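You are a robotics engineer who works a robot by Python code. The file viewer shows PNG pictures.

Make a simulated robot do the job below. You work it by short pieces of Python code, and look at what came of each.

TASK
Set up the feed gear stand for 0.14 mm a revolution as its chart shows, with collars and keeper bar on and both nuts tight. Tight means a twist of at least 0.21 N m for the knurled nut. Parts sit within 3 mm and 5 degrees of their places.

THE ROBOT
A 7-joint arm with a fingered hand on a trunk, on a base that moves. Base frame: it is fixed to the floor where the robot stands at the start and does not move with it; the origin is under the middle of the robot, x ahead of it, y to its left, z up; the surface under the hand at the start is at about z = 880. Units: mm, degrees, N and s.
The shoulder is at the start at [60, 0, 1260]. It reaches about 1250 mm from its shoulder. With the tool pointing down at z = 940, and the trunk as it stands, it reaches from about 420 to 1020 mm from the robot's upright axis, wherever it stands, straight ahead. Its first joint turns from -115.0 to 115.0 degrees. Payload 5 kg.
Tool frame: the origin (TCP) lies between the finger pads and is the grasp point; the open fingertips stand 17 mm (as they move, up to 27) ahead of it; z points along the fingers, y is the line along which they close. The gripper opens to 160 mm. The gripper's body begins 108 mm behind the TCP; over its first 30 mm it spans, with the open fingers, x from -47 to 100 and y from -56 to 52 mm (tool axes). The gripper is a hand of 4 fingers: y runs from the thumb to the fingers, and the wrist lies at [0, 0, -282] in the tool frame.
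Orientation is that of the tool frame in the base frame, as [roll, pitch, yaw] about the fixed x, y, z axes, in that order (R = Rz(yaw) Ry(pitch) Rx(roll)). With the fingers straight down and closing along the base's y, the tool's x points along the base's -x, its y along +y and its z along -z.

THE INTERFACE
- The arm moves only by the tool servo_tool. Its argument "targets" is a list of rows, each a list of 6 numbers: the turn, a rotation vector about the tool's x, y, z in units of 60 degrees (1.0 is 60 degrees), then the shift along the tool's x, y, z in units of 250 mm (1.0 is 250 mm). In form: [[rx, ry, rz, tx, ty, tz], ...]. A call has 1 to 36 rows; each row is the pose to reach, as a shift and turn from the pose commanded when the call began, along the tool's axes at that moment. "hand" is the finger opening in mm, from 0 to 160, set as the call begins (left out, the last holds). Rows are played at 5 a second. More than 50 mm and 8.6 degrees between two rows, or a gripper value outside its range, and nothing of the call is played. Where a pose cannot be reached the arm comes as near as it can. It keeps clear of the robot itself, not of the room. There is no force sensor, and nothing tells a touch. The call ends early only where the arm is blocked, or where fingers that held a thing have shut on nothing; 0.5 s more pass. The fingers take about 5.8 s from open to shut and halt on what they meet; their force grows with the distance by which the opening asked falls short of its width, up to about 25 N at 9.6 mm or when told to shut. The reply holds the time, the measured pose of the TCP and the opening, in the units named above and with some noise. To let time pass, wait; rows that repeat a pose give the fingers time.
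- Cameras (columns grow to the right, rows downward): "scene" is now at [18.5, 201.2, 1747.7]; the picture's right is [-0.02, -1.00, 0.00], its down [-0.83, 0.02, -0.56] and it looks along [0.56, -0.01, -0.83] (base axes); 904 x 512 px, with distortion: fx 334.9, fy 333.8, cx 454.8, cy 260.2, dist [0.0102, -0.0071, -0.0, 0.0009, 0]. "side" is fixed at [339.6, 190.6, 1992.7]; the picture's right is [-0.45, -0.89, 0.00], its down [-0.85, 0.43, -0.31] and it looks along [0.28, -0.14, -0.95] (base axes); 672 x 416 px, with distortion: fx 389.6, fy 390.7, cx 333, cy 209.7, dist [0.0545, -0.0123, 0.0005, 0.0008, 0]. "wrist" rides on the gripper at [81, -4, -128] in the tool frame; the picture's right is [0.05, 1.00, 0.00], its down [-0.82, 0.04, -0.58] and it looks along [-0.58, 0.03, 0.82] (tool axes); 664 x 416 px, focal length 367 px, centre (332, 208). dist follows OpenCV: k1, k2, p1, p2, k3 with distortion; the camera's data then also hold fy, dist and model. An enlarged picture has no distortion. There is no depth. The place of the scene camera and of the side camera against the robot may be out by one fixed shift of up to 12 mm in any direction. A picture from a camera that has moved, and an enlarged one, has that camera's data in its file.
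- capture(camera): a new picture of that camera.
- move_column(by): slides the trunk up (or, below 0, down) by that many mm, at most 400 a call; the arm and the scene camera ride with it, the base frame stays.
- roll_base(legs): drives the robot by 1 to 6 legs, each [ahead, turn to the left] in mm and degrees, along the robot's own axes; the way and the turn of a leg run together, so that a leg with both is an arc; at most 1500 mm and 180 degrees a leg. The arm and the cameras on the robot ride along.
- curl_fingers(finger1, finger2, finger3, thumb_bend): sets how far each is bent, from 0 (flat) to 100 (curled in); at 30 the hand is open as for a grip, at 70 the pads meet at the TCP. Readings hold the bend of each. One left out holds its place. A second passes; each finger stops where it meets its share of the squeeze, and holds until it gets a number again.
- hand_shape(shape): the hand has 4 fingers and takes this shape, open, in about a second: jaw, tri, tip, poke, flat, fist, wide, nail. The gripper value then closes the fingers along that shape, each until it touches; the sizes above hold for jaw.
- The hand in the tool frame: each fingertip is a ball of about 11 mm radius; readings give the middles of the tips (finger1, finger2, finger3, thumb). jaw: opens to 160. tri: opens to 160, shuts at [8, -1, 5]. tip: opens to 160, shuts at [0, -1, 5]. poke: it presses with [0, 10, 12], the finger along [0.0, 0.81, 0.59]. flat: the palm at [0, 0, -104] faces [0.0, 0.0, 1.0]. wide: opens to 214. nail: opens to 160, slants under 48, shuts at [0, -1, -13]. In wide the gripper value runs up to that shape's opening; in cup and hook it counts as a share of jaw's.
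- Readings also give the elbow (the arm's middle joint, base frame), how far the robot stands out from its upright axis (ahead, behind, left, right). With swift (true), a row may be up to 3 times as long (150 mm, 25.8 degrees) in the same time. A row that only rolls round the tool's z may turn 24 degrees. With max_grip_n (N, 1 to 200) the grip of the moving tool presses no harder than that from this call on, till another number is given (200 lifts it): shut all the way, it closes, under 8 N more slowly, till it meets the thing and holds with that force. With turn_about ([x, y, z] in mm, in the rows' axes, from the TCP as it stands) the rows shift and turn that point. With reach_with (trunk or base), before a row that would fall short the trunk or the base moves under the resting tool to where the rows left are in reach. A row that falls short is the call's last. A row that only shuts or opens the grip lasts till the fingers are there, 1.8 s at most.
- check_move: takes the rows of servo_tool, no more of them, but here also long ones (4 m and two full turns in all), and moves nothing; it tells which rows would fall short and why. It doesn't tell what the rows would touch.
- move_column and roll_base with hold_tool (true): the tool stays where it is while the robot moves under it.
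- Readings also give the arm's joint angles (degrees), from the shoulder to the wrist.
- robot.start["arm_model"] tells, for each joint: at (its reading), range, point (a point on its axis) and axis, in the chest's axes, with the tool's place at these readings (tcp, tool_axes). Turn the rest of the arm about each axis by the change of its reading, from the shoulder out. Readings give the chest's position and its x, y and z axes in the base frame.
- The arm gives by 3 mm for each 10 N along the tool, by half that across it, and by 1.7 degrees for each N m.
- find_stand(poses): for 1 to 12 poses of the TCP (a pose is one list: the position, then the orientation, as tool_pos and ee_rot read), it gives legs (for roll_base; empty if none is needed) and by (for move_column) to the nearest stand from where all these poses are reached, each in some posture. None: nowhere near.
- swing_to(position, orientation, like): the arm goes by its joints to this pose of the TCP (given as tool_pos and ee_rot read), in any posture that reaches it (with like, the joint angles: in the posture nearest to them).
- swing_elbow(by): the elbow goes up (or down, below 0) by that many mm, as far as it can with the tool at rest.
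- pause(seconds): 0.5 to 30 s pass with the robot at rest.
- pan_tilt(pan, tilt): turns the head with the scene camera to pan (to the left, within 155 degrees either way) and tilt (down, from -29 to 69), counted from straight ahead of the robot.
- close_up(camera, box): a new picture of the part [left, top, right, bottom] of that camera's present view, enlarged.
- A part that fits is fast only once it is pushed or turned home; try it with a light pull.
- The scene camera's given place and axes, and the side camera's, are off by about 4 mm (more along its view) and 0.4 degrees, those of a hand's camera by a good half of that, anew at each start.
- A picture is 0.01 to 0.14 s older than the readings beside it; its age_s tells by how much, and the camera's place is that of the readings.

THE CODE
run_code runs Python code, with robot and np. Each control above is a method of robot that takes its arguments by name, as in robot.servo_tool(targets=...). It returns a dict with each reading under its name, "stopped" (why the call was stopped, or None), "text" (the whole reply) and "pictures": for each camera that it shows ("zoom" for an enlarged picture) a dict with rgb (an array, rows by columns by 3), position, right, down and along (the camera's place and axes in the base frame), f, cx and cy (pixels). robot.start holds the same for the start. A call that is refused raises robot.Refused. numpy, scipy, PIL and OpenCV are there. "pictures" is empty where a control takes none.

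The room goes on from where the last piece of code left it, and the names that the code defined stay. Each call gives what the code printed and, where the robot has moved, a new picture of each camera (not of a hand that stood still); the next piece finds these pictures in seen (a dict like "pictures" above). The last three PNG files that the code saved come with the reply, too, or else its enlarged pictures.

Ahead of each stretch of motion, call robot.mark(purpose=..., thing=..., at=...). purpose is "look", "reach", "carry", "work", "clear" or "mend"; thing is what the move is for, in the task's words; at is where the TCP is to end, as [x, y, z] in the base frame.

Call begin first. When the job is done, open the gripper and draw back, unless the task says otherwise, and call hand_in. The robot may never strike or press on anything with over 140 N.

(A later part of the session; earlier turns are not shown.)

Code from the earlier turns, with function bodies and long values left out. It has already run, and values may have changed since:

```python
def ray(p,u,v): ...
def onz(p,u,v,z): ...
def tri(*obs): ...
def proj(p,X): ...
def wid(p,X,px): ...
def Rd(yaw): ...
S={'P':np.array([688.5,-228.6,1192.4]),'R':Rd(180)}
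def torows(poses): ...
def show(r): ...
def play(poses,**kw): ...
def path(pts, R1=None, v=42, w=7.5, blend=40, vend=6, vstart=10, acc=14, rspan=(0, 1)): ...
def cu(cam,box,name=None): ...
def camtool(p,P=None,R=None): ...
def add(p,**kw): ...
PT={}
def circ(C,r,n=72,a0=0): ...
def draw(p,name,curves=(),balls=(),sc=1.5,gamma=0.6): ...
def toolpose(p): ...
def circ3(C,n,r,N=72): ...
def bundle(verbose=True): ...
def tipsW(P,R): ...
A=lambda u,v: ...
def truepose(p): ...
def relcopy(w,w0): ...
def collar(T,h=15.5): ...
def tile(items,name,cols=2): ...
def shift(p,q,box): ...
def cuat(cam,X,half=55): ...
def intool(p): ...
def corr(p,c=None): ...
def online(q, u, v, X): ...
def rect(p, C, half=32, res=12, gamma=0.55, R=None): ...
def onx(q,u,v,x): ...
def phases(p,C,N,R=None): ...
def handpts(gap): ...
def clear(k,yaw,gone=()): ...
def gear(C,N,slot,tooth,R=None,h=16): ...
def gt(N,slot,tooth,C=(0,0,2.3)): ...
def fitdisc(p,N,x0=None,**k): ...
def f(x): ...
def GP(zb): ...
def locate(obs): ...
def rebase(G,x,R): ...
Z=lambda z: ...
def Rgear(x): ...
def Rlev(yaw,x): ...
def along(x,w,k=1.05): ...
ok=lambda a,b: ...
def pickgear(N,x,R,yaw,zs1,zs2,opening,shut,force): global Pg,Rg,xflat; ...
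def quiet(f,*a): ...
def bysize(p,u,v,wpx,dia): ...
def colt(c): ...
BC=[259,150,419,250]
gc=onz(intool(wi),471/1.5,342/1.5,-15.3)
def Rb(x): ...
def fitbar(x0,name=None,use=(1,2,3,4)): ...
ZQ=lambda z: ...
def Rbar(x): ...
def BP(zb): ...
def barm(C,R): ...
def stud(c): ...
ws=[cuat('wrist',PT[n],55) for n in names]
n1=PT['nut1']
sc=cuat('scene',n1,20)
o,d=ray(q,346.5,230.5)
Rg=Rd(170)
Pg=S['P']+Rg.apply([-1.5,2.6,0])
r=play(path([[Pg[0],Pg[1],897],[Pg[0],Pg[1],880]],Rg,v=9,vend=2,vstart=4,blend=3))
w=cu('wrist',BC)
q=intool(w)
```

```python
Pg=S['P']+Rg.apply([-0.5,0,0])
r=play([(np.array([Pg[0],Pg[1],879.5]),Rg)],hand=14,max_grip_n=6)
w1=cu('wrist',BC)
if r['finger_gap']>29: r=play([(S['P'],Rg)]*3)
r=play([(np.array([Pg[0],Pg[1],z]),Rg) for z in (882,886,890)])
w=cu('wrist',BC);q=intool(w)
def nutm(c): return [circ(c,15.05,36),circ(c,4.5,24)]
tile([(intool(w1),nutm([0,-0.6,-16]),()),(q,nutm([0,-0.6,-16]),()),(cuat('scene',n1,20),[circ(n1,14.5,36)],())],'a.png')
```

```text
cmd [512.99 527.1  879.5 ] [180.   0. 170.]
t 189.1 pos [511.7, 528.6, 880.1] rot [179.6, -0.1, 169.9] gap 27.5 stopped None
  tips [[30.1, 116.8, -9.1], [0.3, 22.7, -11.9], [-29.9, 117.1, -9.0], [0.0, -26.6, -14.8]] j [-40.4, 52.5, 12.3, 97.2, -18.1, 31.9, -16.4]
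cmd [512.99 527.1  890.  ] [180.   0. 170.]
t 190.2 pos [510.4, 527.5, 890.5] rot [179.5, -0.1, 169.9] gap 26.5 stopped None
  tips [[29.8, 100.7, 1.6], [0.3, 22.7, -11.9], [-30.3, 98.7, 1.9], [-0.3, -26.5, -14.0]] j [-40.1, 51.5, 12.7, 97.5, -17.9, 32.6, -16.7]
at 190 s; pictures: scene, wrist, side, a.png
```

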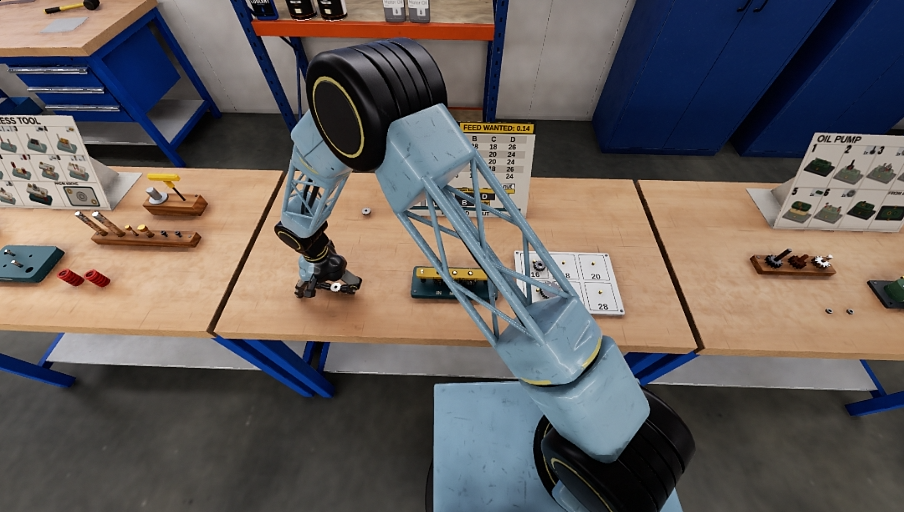

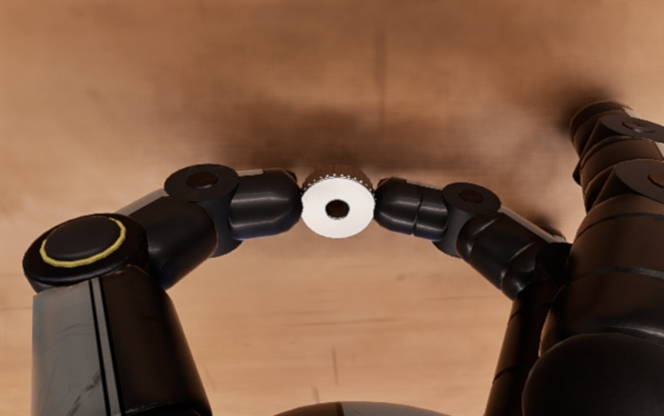

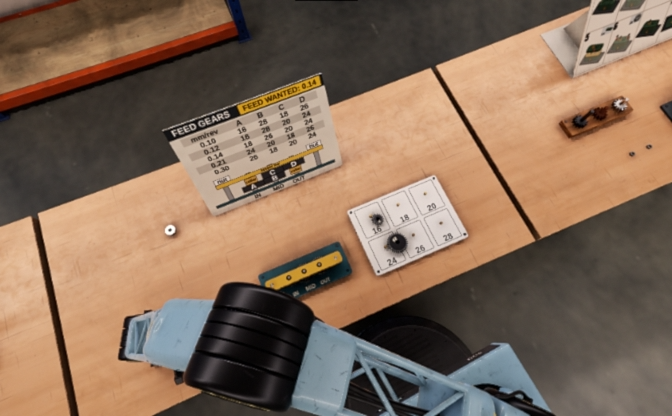

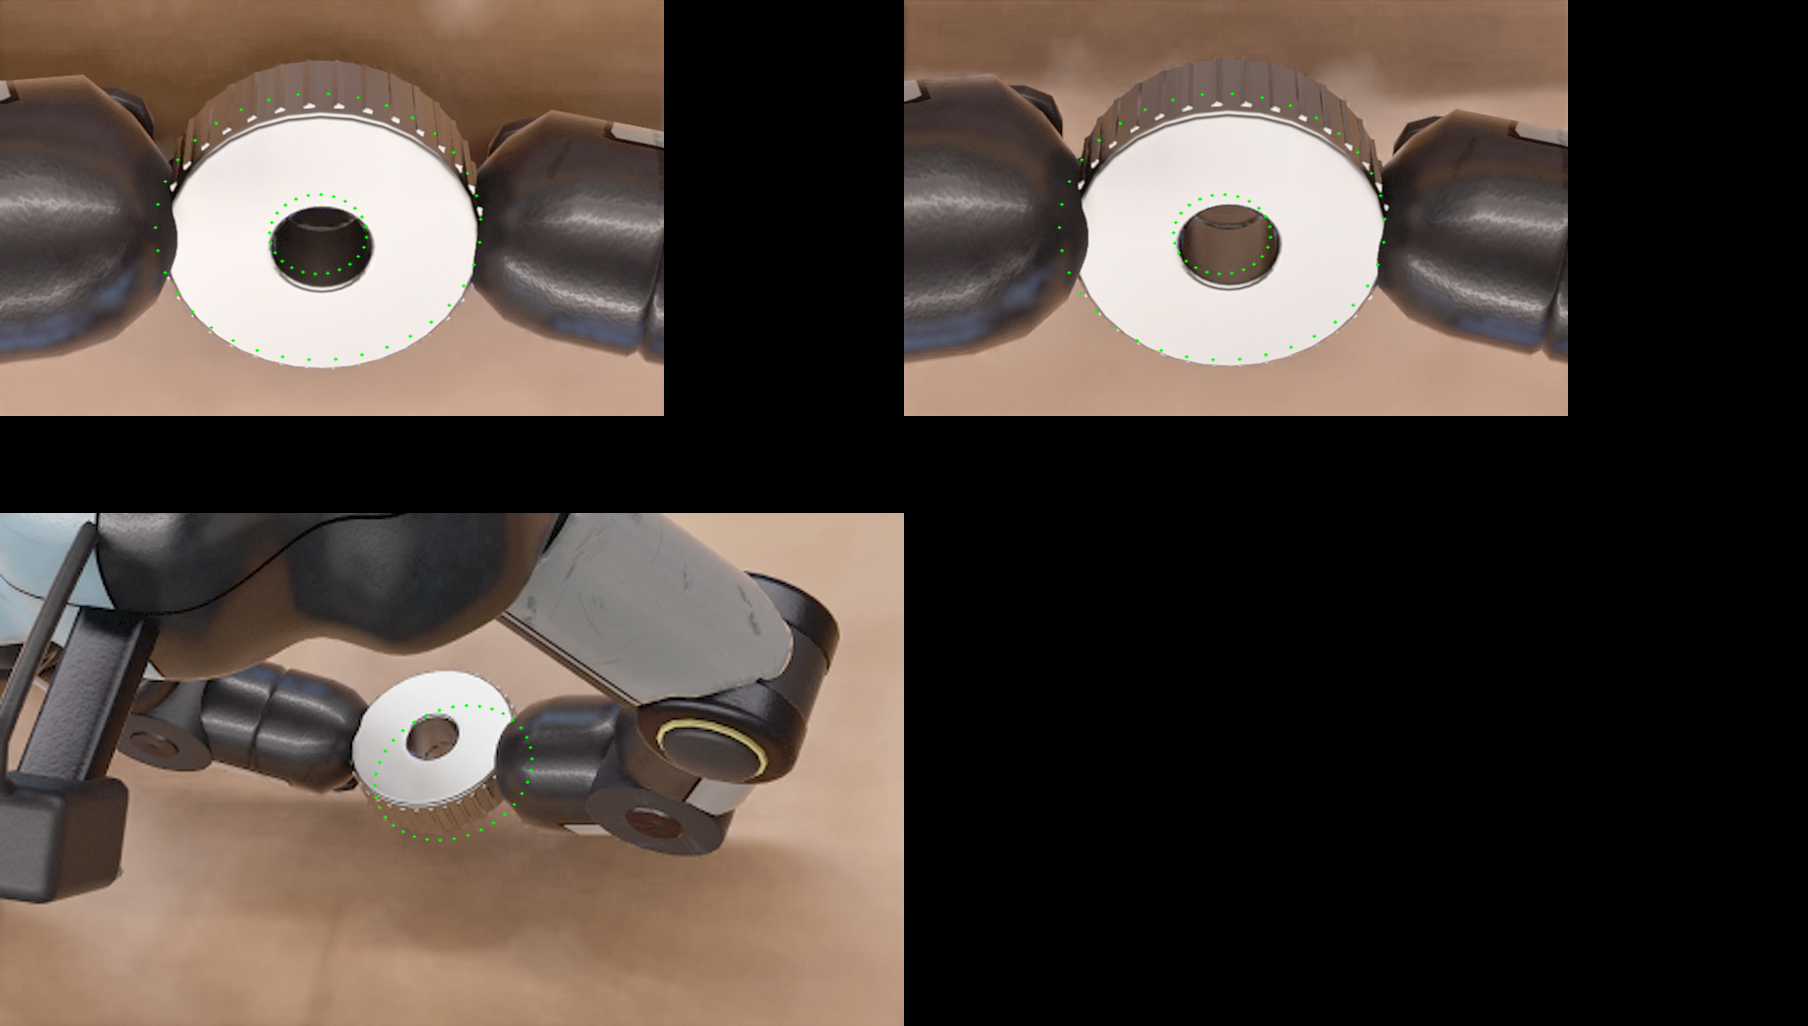

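```python
print(bysize(w,325,247,323,30.1))
wref=w
gn=np.array([-1.2,-0.1,-16.0]);NH=15.7
PL=PT['postL'].copy()
def NP(post,zb,yaw,off=(0,0)):
    R=Rd(yaw);return (np.array([post[0]+off[0],post[1]+off[1],zb+NH])-R.apply(gn),R)
Ph,Rh=NP(PL,960,266)
robot.mark(purpose='carry',thing='knurled nut',at=list(NP(PL,951,266)[0]))
ps=path([[513,520,975],[Ph[0],Ph[1],985],Ph],Rh,v=32,blend=45,rspan=(0.08,0.94),vend=3,acc=8);print(len(ps))
r=play(ps)
def look(names,post,yawtxt=''):
    global ws,w
    ws=[cuat('wrist',PT[n],55) for n in names];w=cu('wrist',BC)
    tile([(a,[circ(PT[n],2.93,16),PT[n]],()) for a,n in zip(ws,names)]+[(intool(w),nutm(gn),())],'b.png',3)
    tile([(cuat('scene',post,14),stud(post)[:1],()),(cuat('side',post,14),stud(post)[:1],())],'a.png')
    print([proj(corr(a),PT[n]).round(1) for a,n in zip(ws,names)])
names=['boltNL','boltFL','IN'];look(names,PL)
```

```text
[ -1.35   0.16 -16.05]
18
cmd [530.9 274.7 959.7] [180.   0. -94.]
t 194.2 pos [530.2, 274.6, 958.3] rot [-179.9, -0.1, -94.1] gap 26.5 stopped None
  tips [[29.4, 94.7, 3.6], [0.3, 22.7, -11.9], [-30.6, 95.2, 3.9], [-0.3, -26.5, -14.0]] j [-1.3, 40.4, 35.2, 121.6, -45.4, 31.7, -105.6]
[array([334.9, 208.8]), array([331.5, 208.2]), array([333. , 207.6])]
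at 194 s; pictures: scene, wrist, side, b.png, a.png
```

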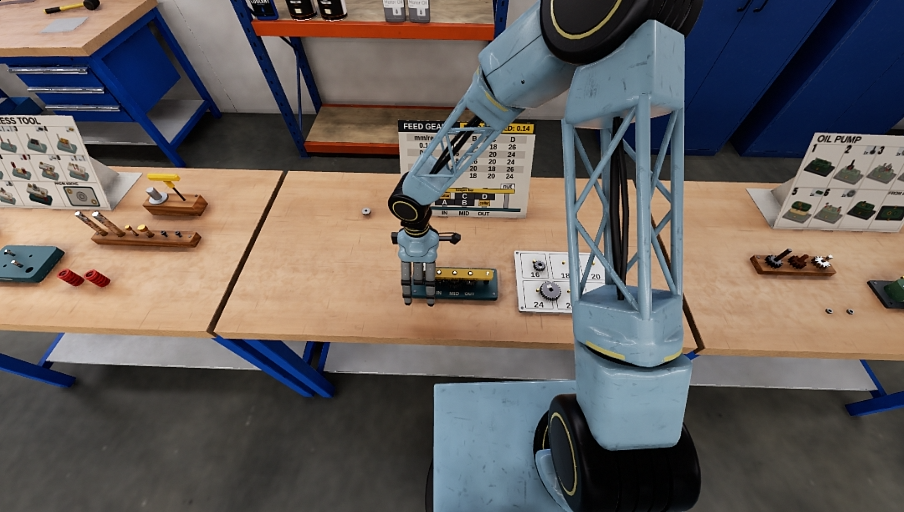

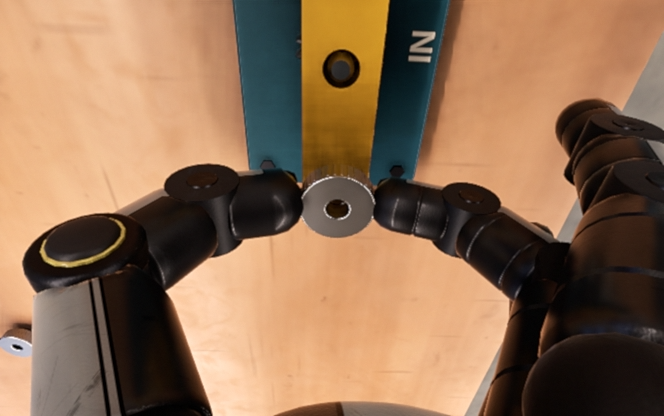

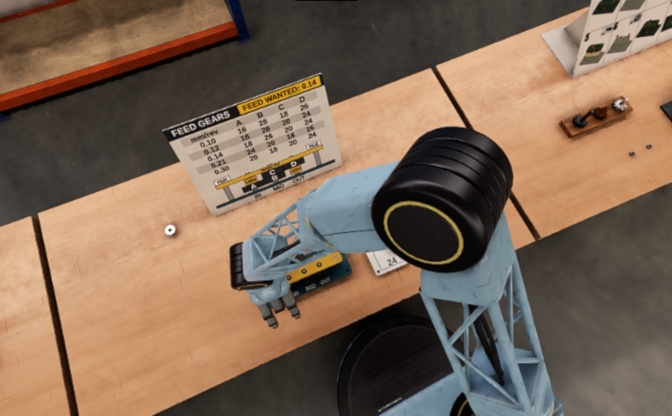

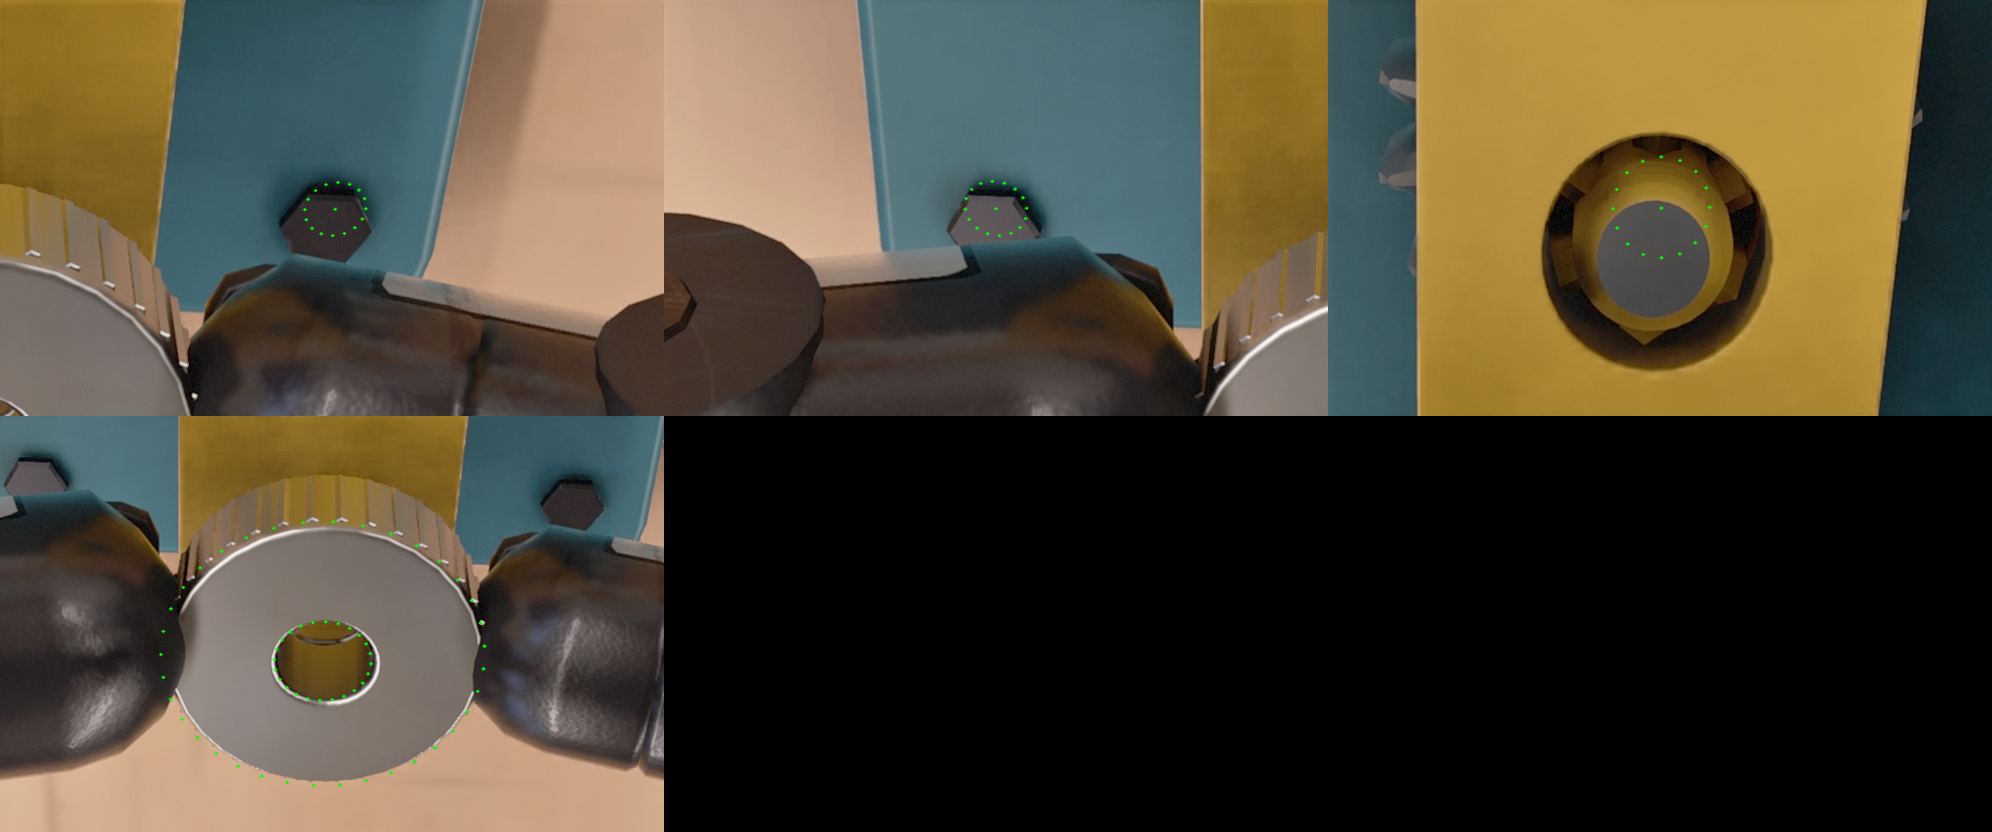

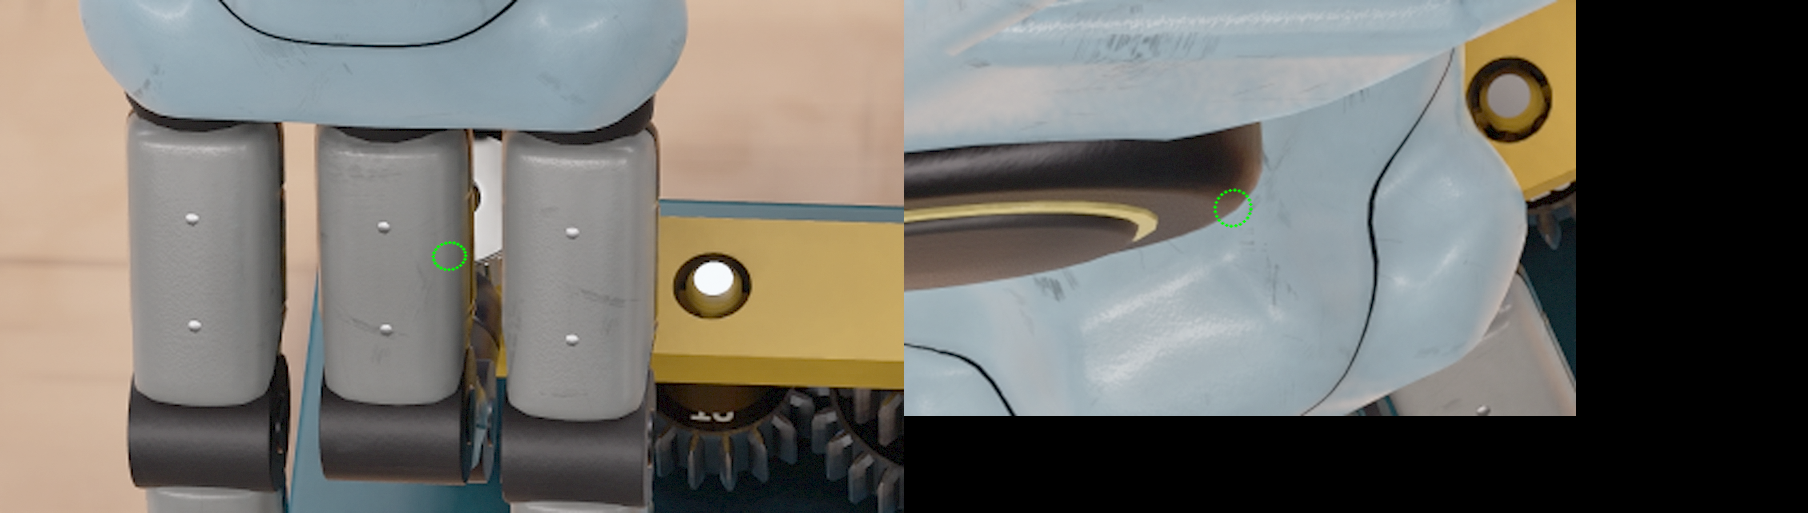

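```python
uv=[(326,229.5),(992-664,230),(1653.5-1328,259)]
Pt,Rt=locate([(a,PT[n],np.array(u)) for a,n,u in zip(ws,names,uv)])
gn=np.array([-1.3,0.1,-16.0])
print(Pt,Rt.as_euler('xyz',degrees=True));c=Pt+Rt.apply(gn);print(c,c-PL)
sc=cuat('scene',PL,14)
w2=cuat('wrist',PT['nut2'],55)
draw(sc,'a.png',nutm(c),sc=2)
```

```text
stop [-0.04  0.04 -0.    0.39 -2.12 -2.13] res [-0.07  0.17  0.16  0.11 -0.08 -0.32]
[530.   272.07 958.66] [-180.      0.03  -94.04]
[529.99 273.36 974.66] [-1.1  -2.52 20.64]
at 194 s; pictures: a.png
```

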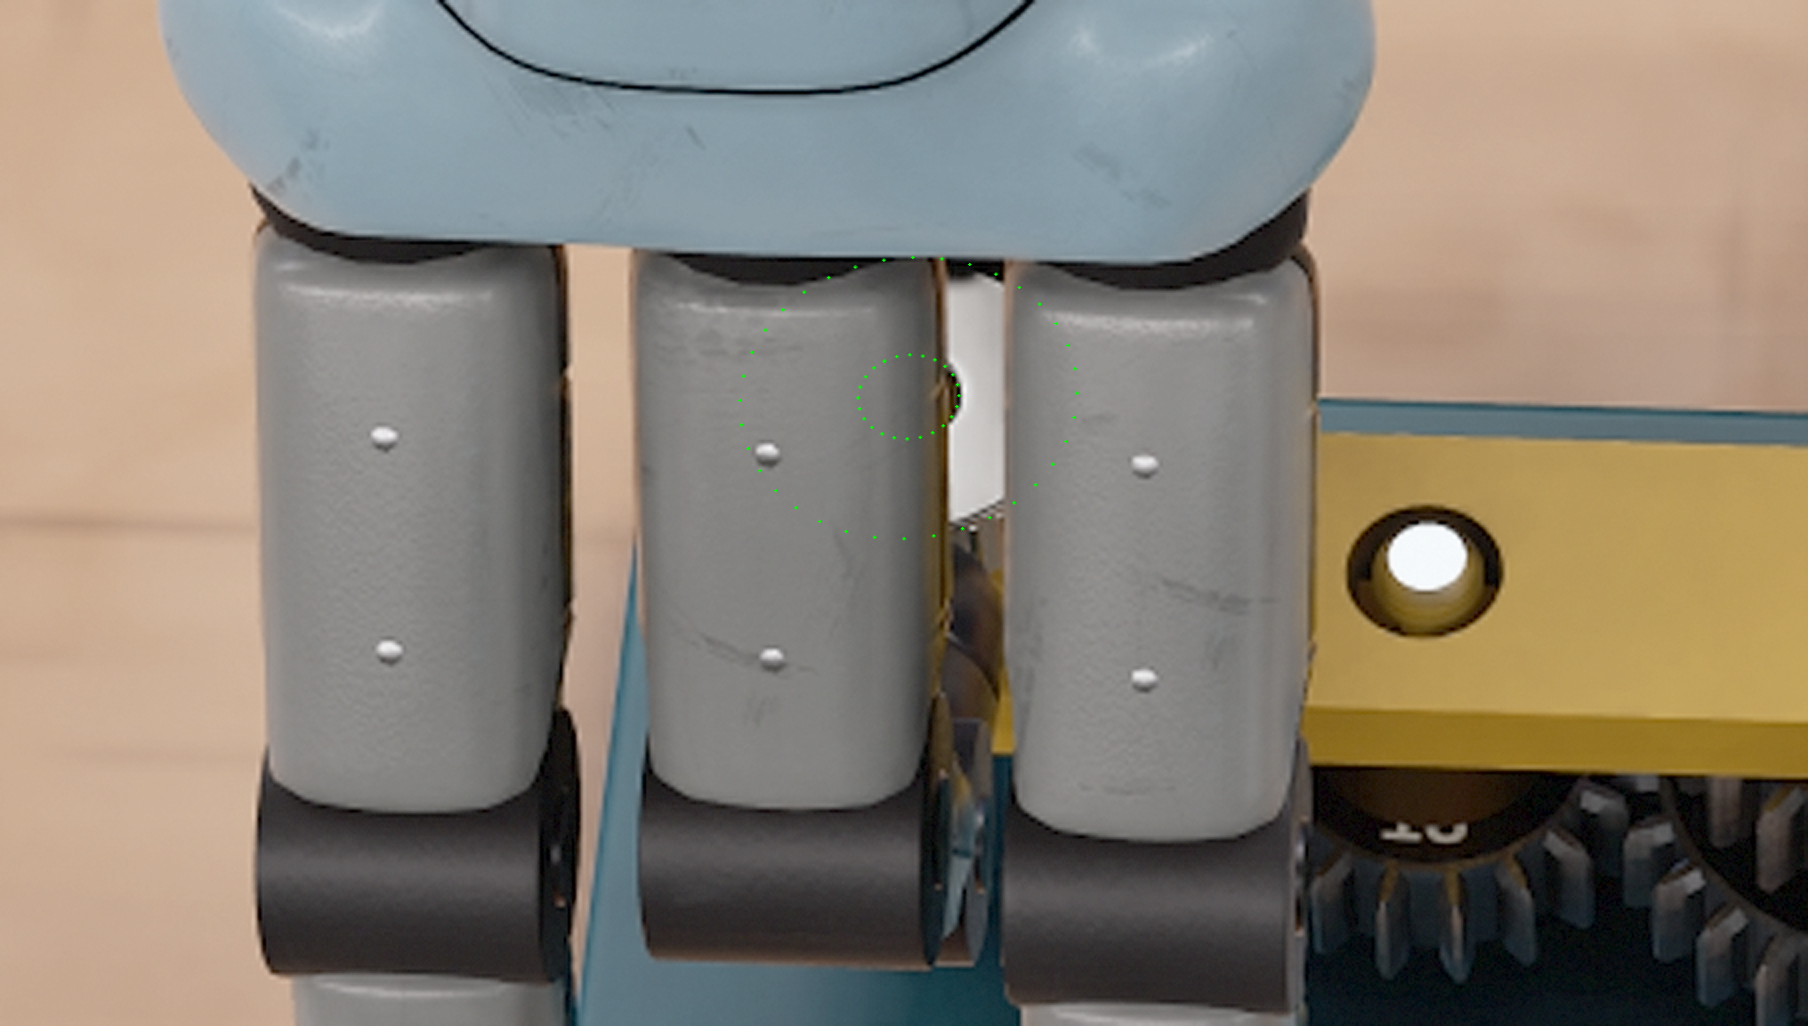

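```python
C=S['P'][:2]+[0.95,2.6]
def at(z,yaw): return (np.array([C[0],C[1],z]),Rd(yaw))
r=play([at(z,266) for z in (958.5,957,955.5,954,952.5)])
look(names,PL)
```

```text
cmd [531.85 277.3  952.5 ] [-180.    0.  -94.]
t 195.7 pos [530.2, 278.4, 952.1] rot [-179.9, -0.1, -94.1] gap 26.0 stopped None
  tips [[29.4, 94.7, 3.6], [0.3, 22.7, -11.9], [-30.6, 95.2, 3.9], [-0.3, -26.5, -14.0]] j [-2.2, 41.2, 34.5, 121.2, -46.0, 31.3, -104.9]
[array([332.4, 206.2]), array([329.6, 208.6]), array([330.3, 206.5])]
at 196 s; pictures: scene, wrist, side, b.png, a.png
```

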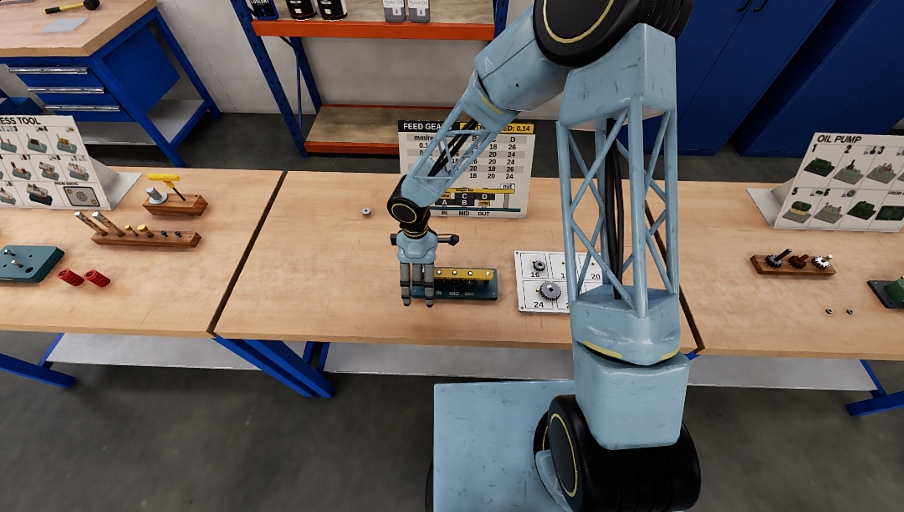

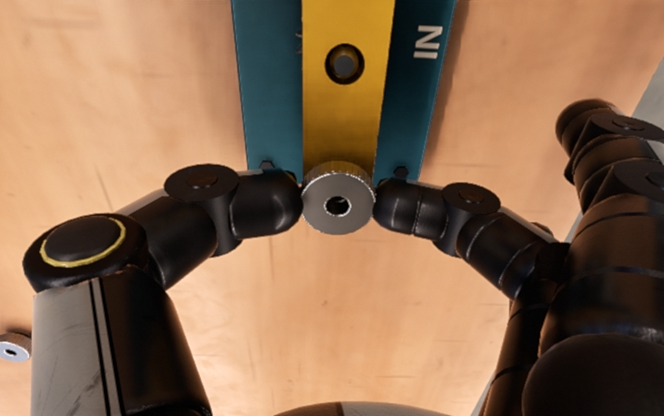

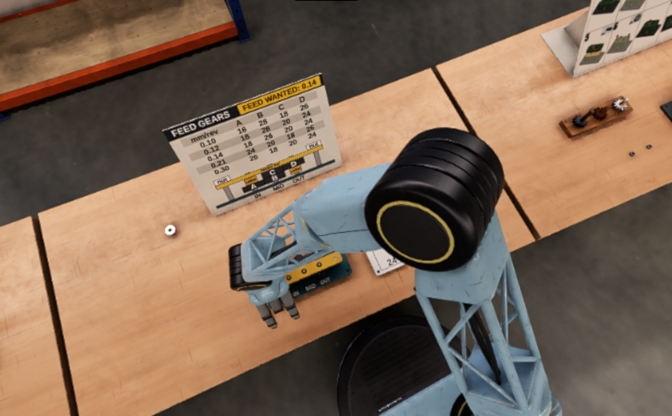

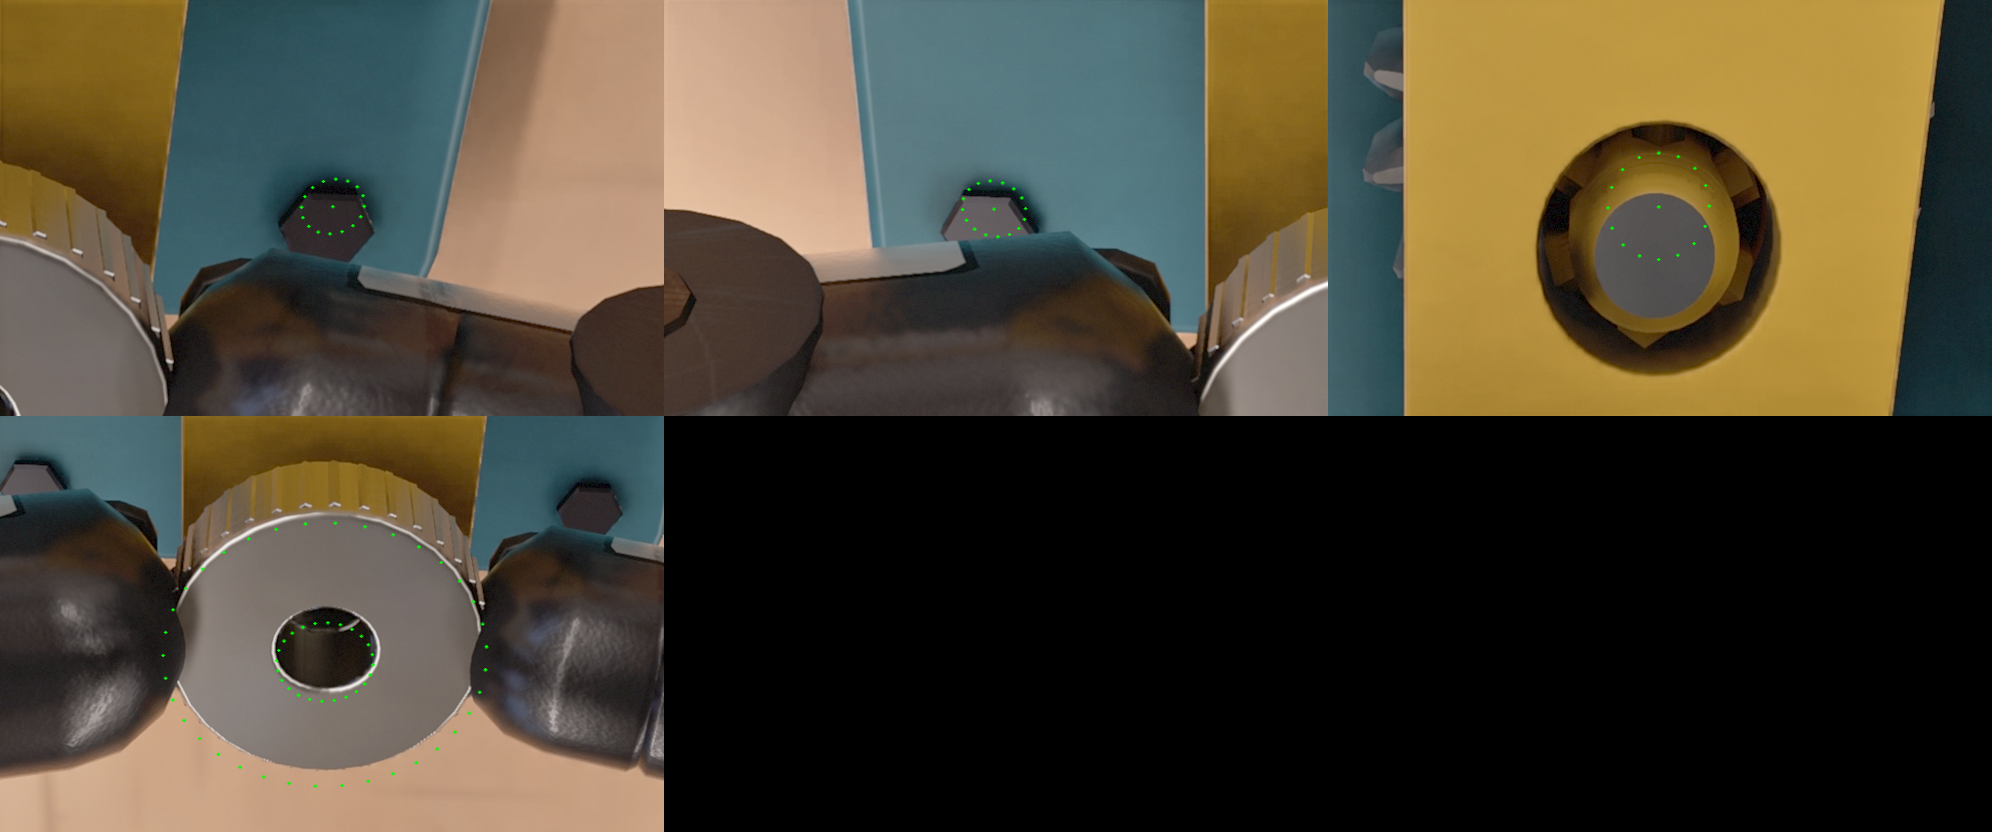

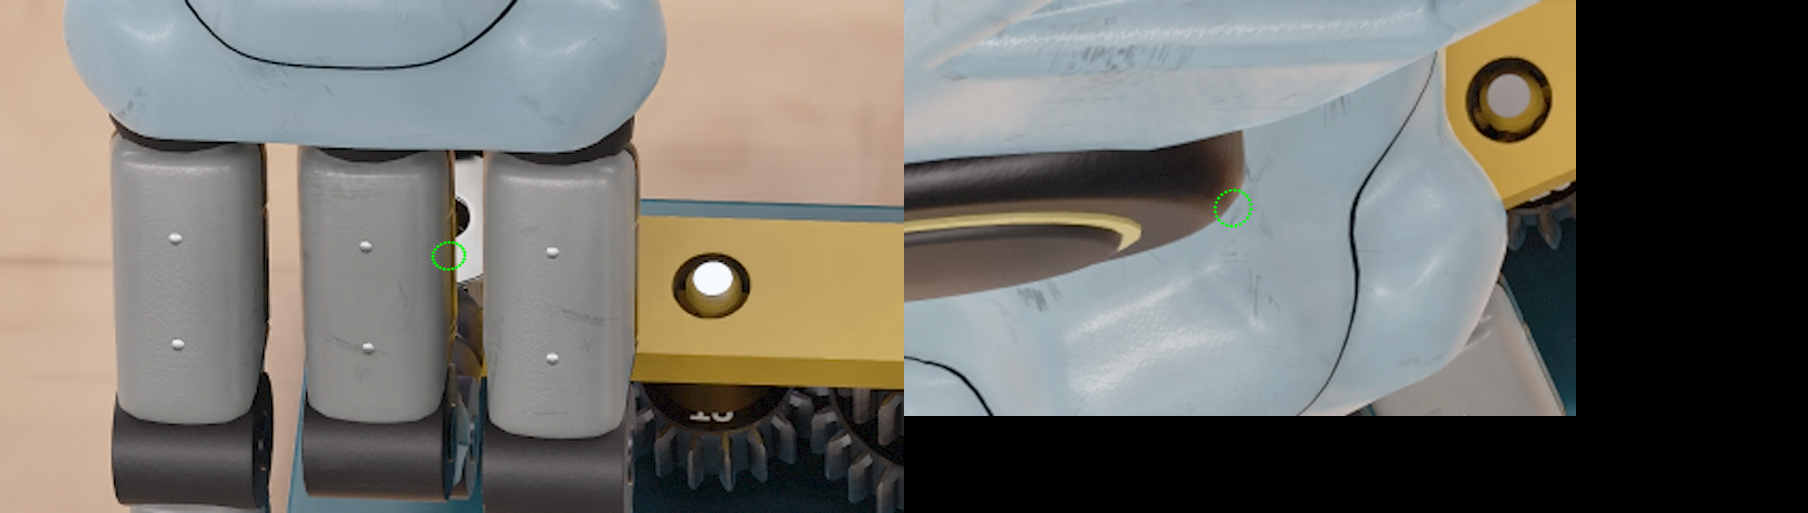

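```python
uv=[(327,228.5),(987.5-664,230.5),(1655-1328,255.5)]
Pt,Rt=locate([(a,PT[n],np.array(u)) for a,n,u in zip(ws,names,uv)])
q=intool(w);o,d=ray(q,326.5,649.5-416)
for z in(-15,-16,-17):
    g=o+d*(z-o[2])/d[2];c=Pt+Rt.apply(g);print(g,c,c-PL)
print(Pt,Rt.as_euler('xyz',degrees=True))
g=o+d*(-16-o[2])/d[2];c=Pt+Rt.apply(g)
sc=cuat('scene',PL,14)
draw(sc,'a.png',nutm(c),sc=2)
w3=cu('wrist',[283,168,393,237]);draw(intool(w3),'b.png',nutm(g),sc=2)
```

```text
stop [-0.05  0.07 -0.03  0.2  -2.27 -0.91] res [-0.11  0.13  0.29  0.15 -0.17 -0.33]
[ -0.54   0.26 -15.  ] [530.76 275.96 966.96] [-0.33  0.07 12.94]
[  0.16   0.21 -16.  ] [530.76 275.25 967.96] [-0.32 -0.63 13.94]
[  0.86   0.16 -17.  ] [530.77 274.55 968.96] [-0.32 -1.34 14.94]
[531.   275.4  951.96] [-179.95    0.02  -94.11]
at 196 s; pictures: a.png, b.png
```

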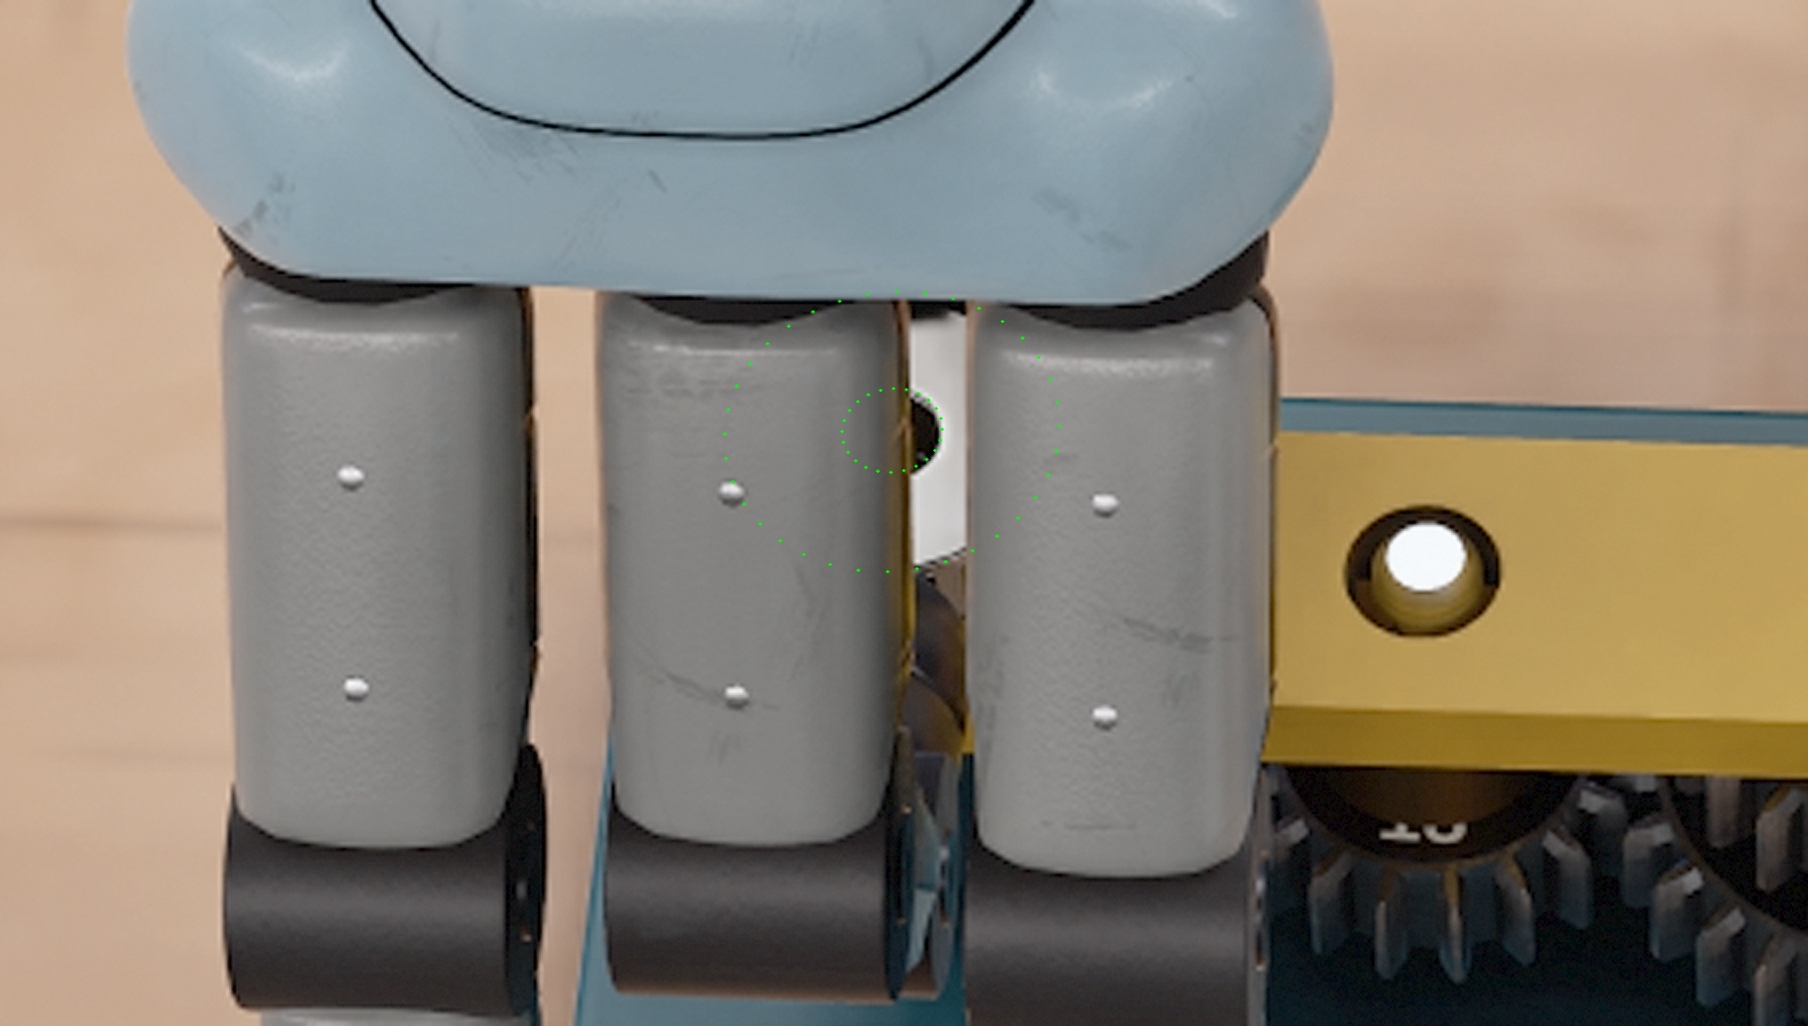

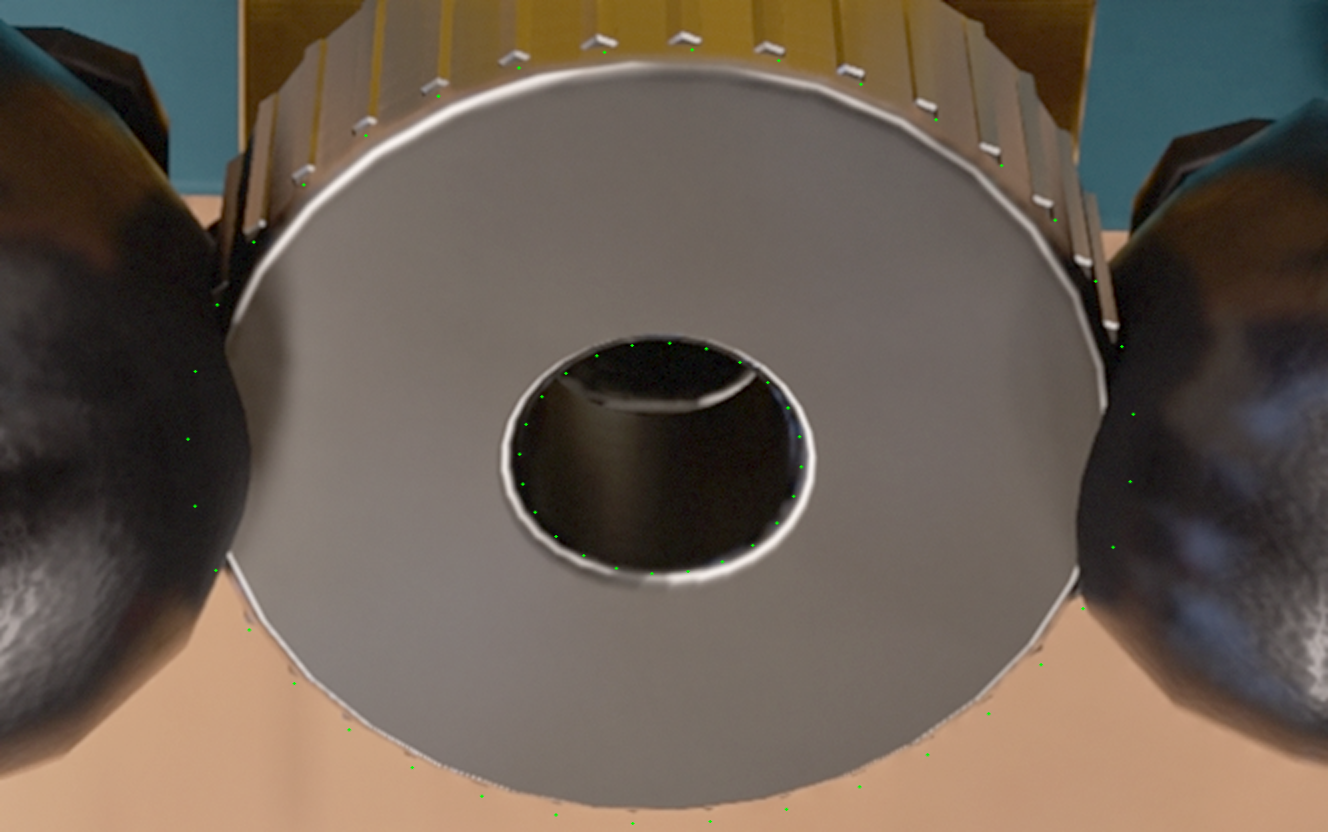

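```python
robot.mark(purpose='work',thing='knurled nut',at=[531.4,276,948])
def CL(yaw):
    k=(1-np.cos(np.radians(266-yaw)))/2
    return np.array([531.85,277.2])*(1-k)+np.array([531.4,275.9])*k
def turn(yaw0,yaw1,z0,z1,Cf,step=22):
    n=int(np.ceil(abs(yaw1-yaw0)/step))+1
    wts=np.ones(n);wts[0]=wts[-1]=0.5;k=np.cumsum(wts)/wts.sum()
    return [(np.r_[Cf(yaw0+(yaw1-yaw0)*a),z0+(z1-z0)*a],Rd(yaw0+(yaw1-yaw0)*a)) for a in k]
r=play([(np.r_[CL(266),951.3],Rd(266))]+turn(266,176,951.2,950.8,CL,15))
def look2(post,zs=(962.4,)):
    global w,sc,sd
    w=cu('wrist',BC);sc=cuat('scene',post,14);sd=cuat('side',post,14)
    cur=[circ([post[0],post[1],z],r_,n_) for z in zs for r_,n_ in((4.5,24),(14.5,36))]
    tile([(intool(w),nutm([0,0,-16]),()),(sc,cur,()),(sd,cur,())],'a.png')
look2(PL,(967.5,))
```

```text
cmd [531.62 276.55 950.8 ] [180.   0. 176.]
t 197.6 pos [532.1, 278.4, 951.2] rot [179.9, 0.0, 175.6] gap 26.4 stopped None
  tips [[29.4, 94.7, 3.6], [0.3, 22.7, -11.9], [-30.6, 95.2, 3.9], [-0.3, -26.5, -14.0]] j [-19.0, 36.5, 13.7, 121.2, -19.8, 24.3, -37.4]
at 198 s; pictures: scene, wrist, side, a.png
```

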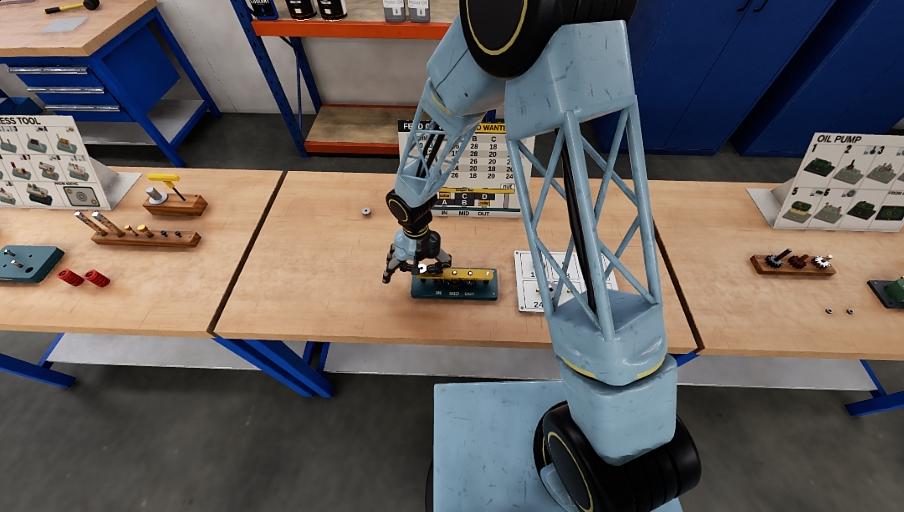

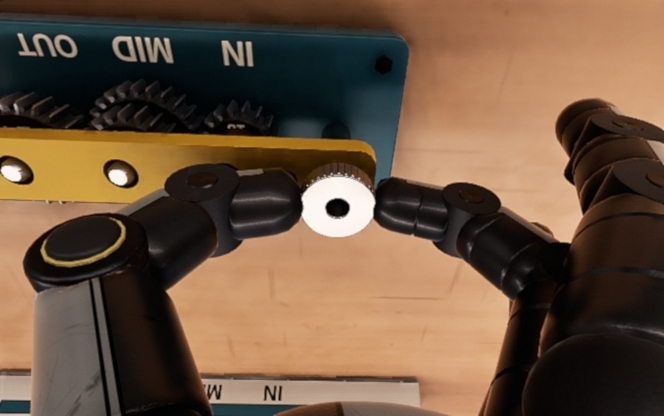

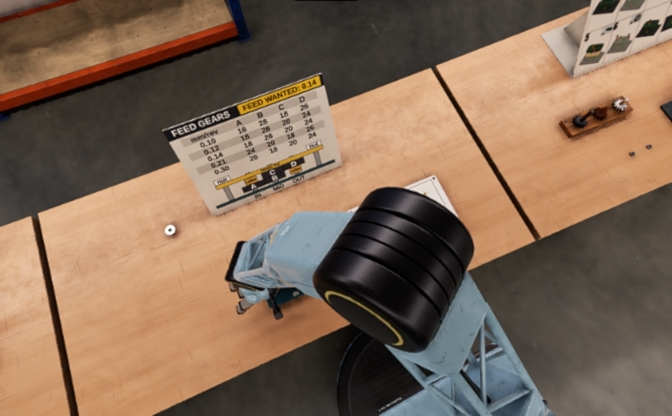

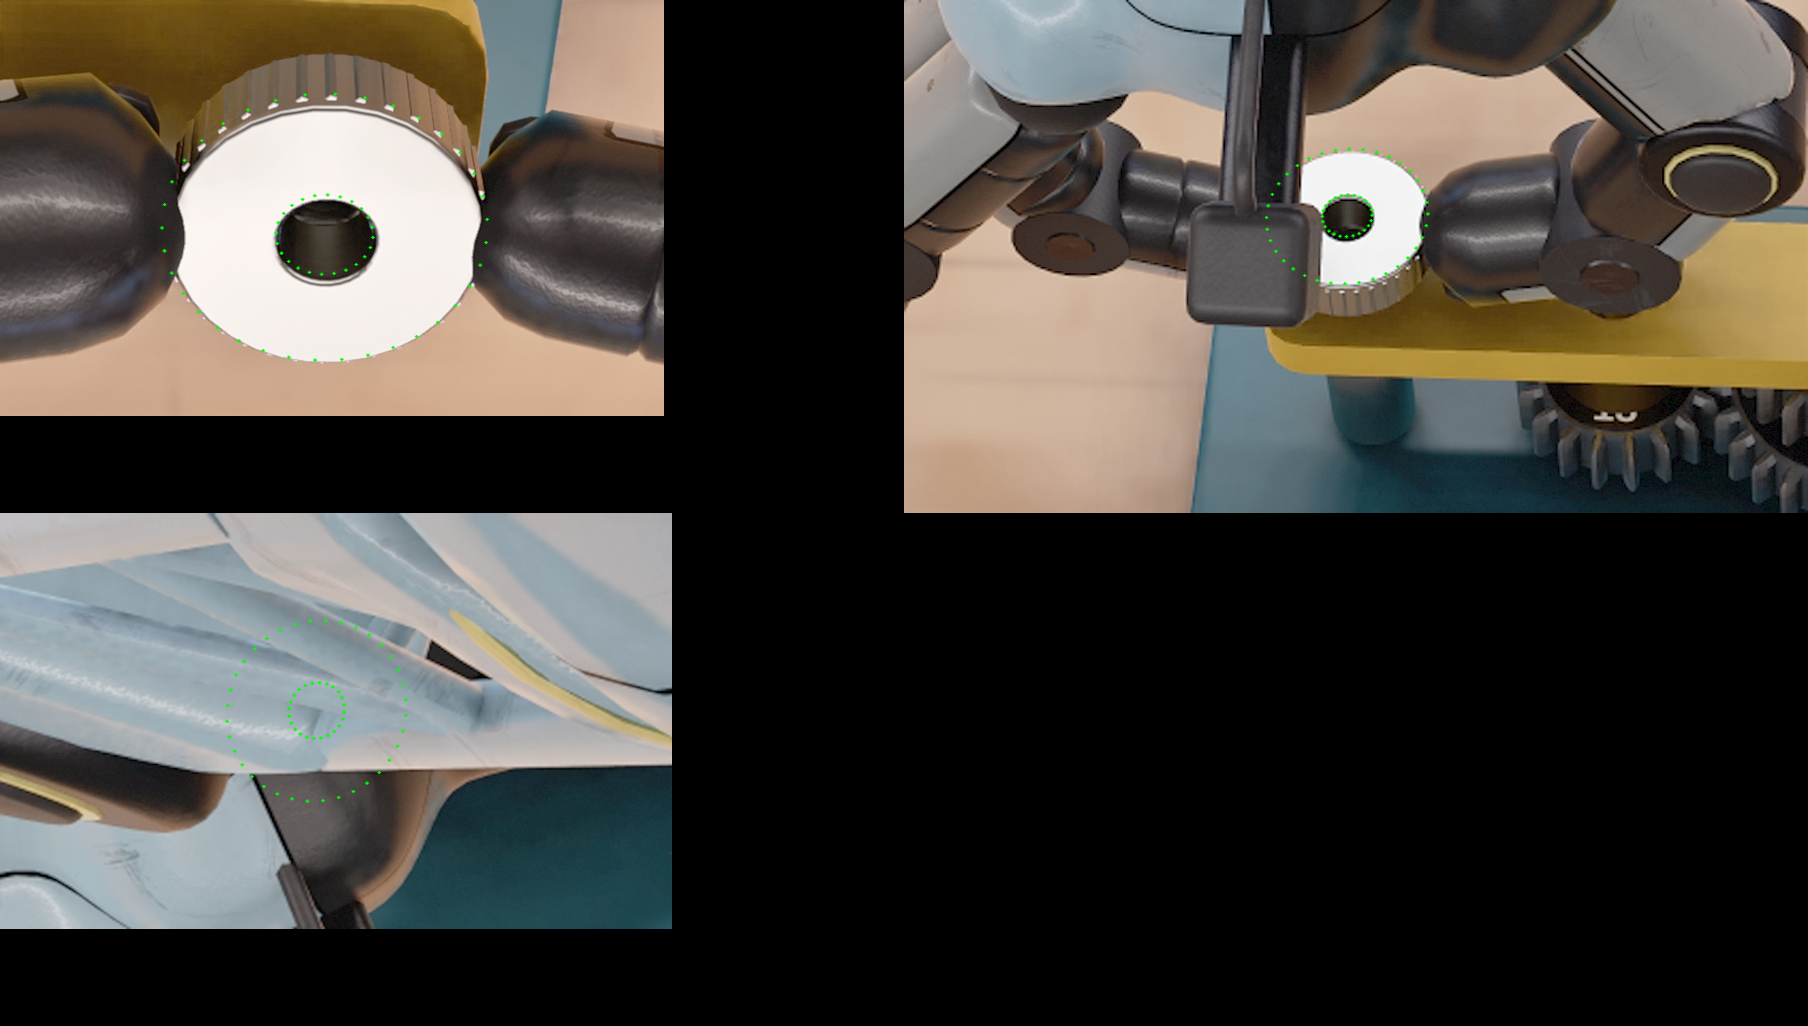

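```python
r=play(turn(176,42,950.8,949.8,CL,22))
look2(PL,(966.5,))
```

```text
cmd [531.46 276.08 949.8 ] [180.   0.  42.]
t 199.6 pos [530.4, 276.6, 950.5] rot [179.9, 0.3, 42.0] gap 26.4 stopped None
  tips [[29.4, 94.7, 3.6], [0.3, 22.7, -11.9], [-30.6, 95.2, 3.9], [0.1, -25.1, -13.7]] j [-45.4, 37.1, -17.7, 121.2, 25.1, 25.3, 56.1]
at 200 s; pictures: scene, wrist, side, a.png
```

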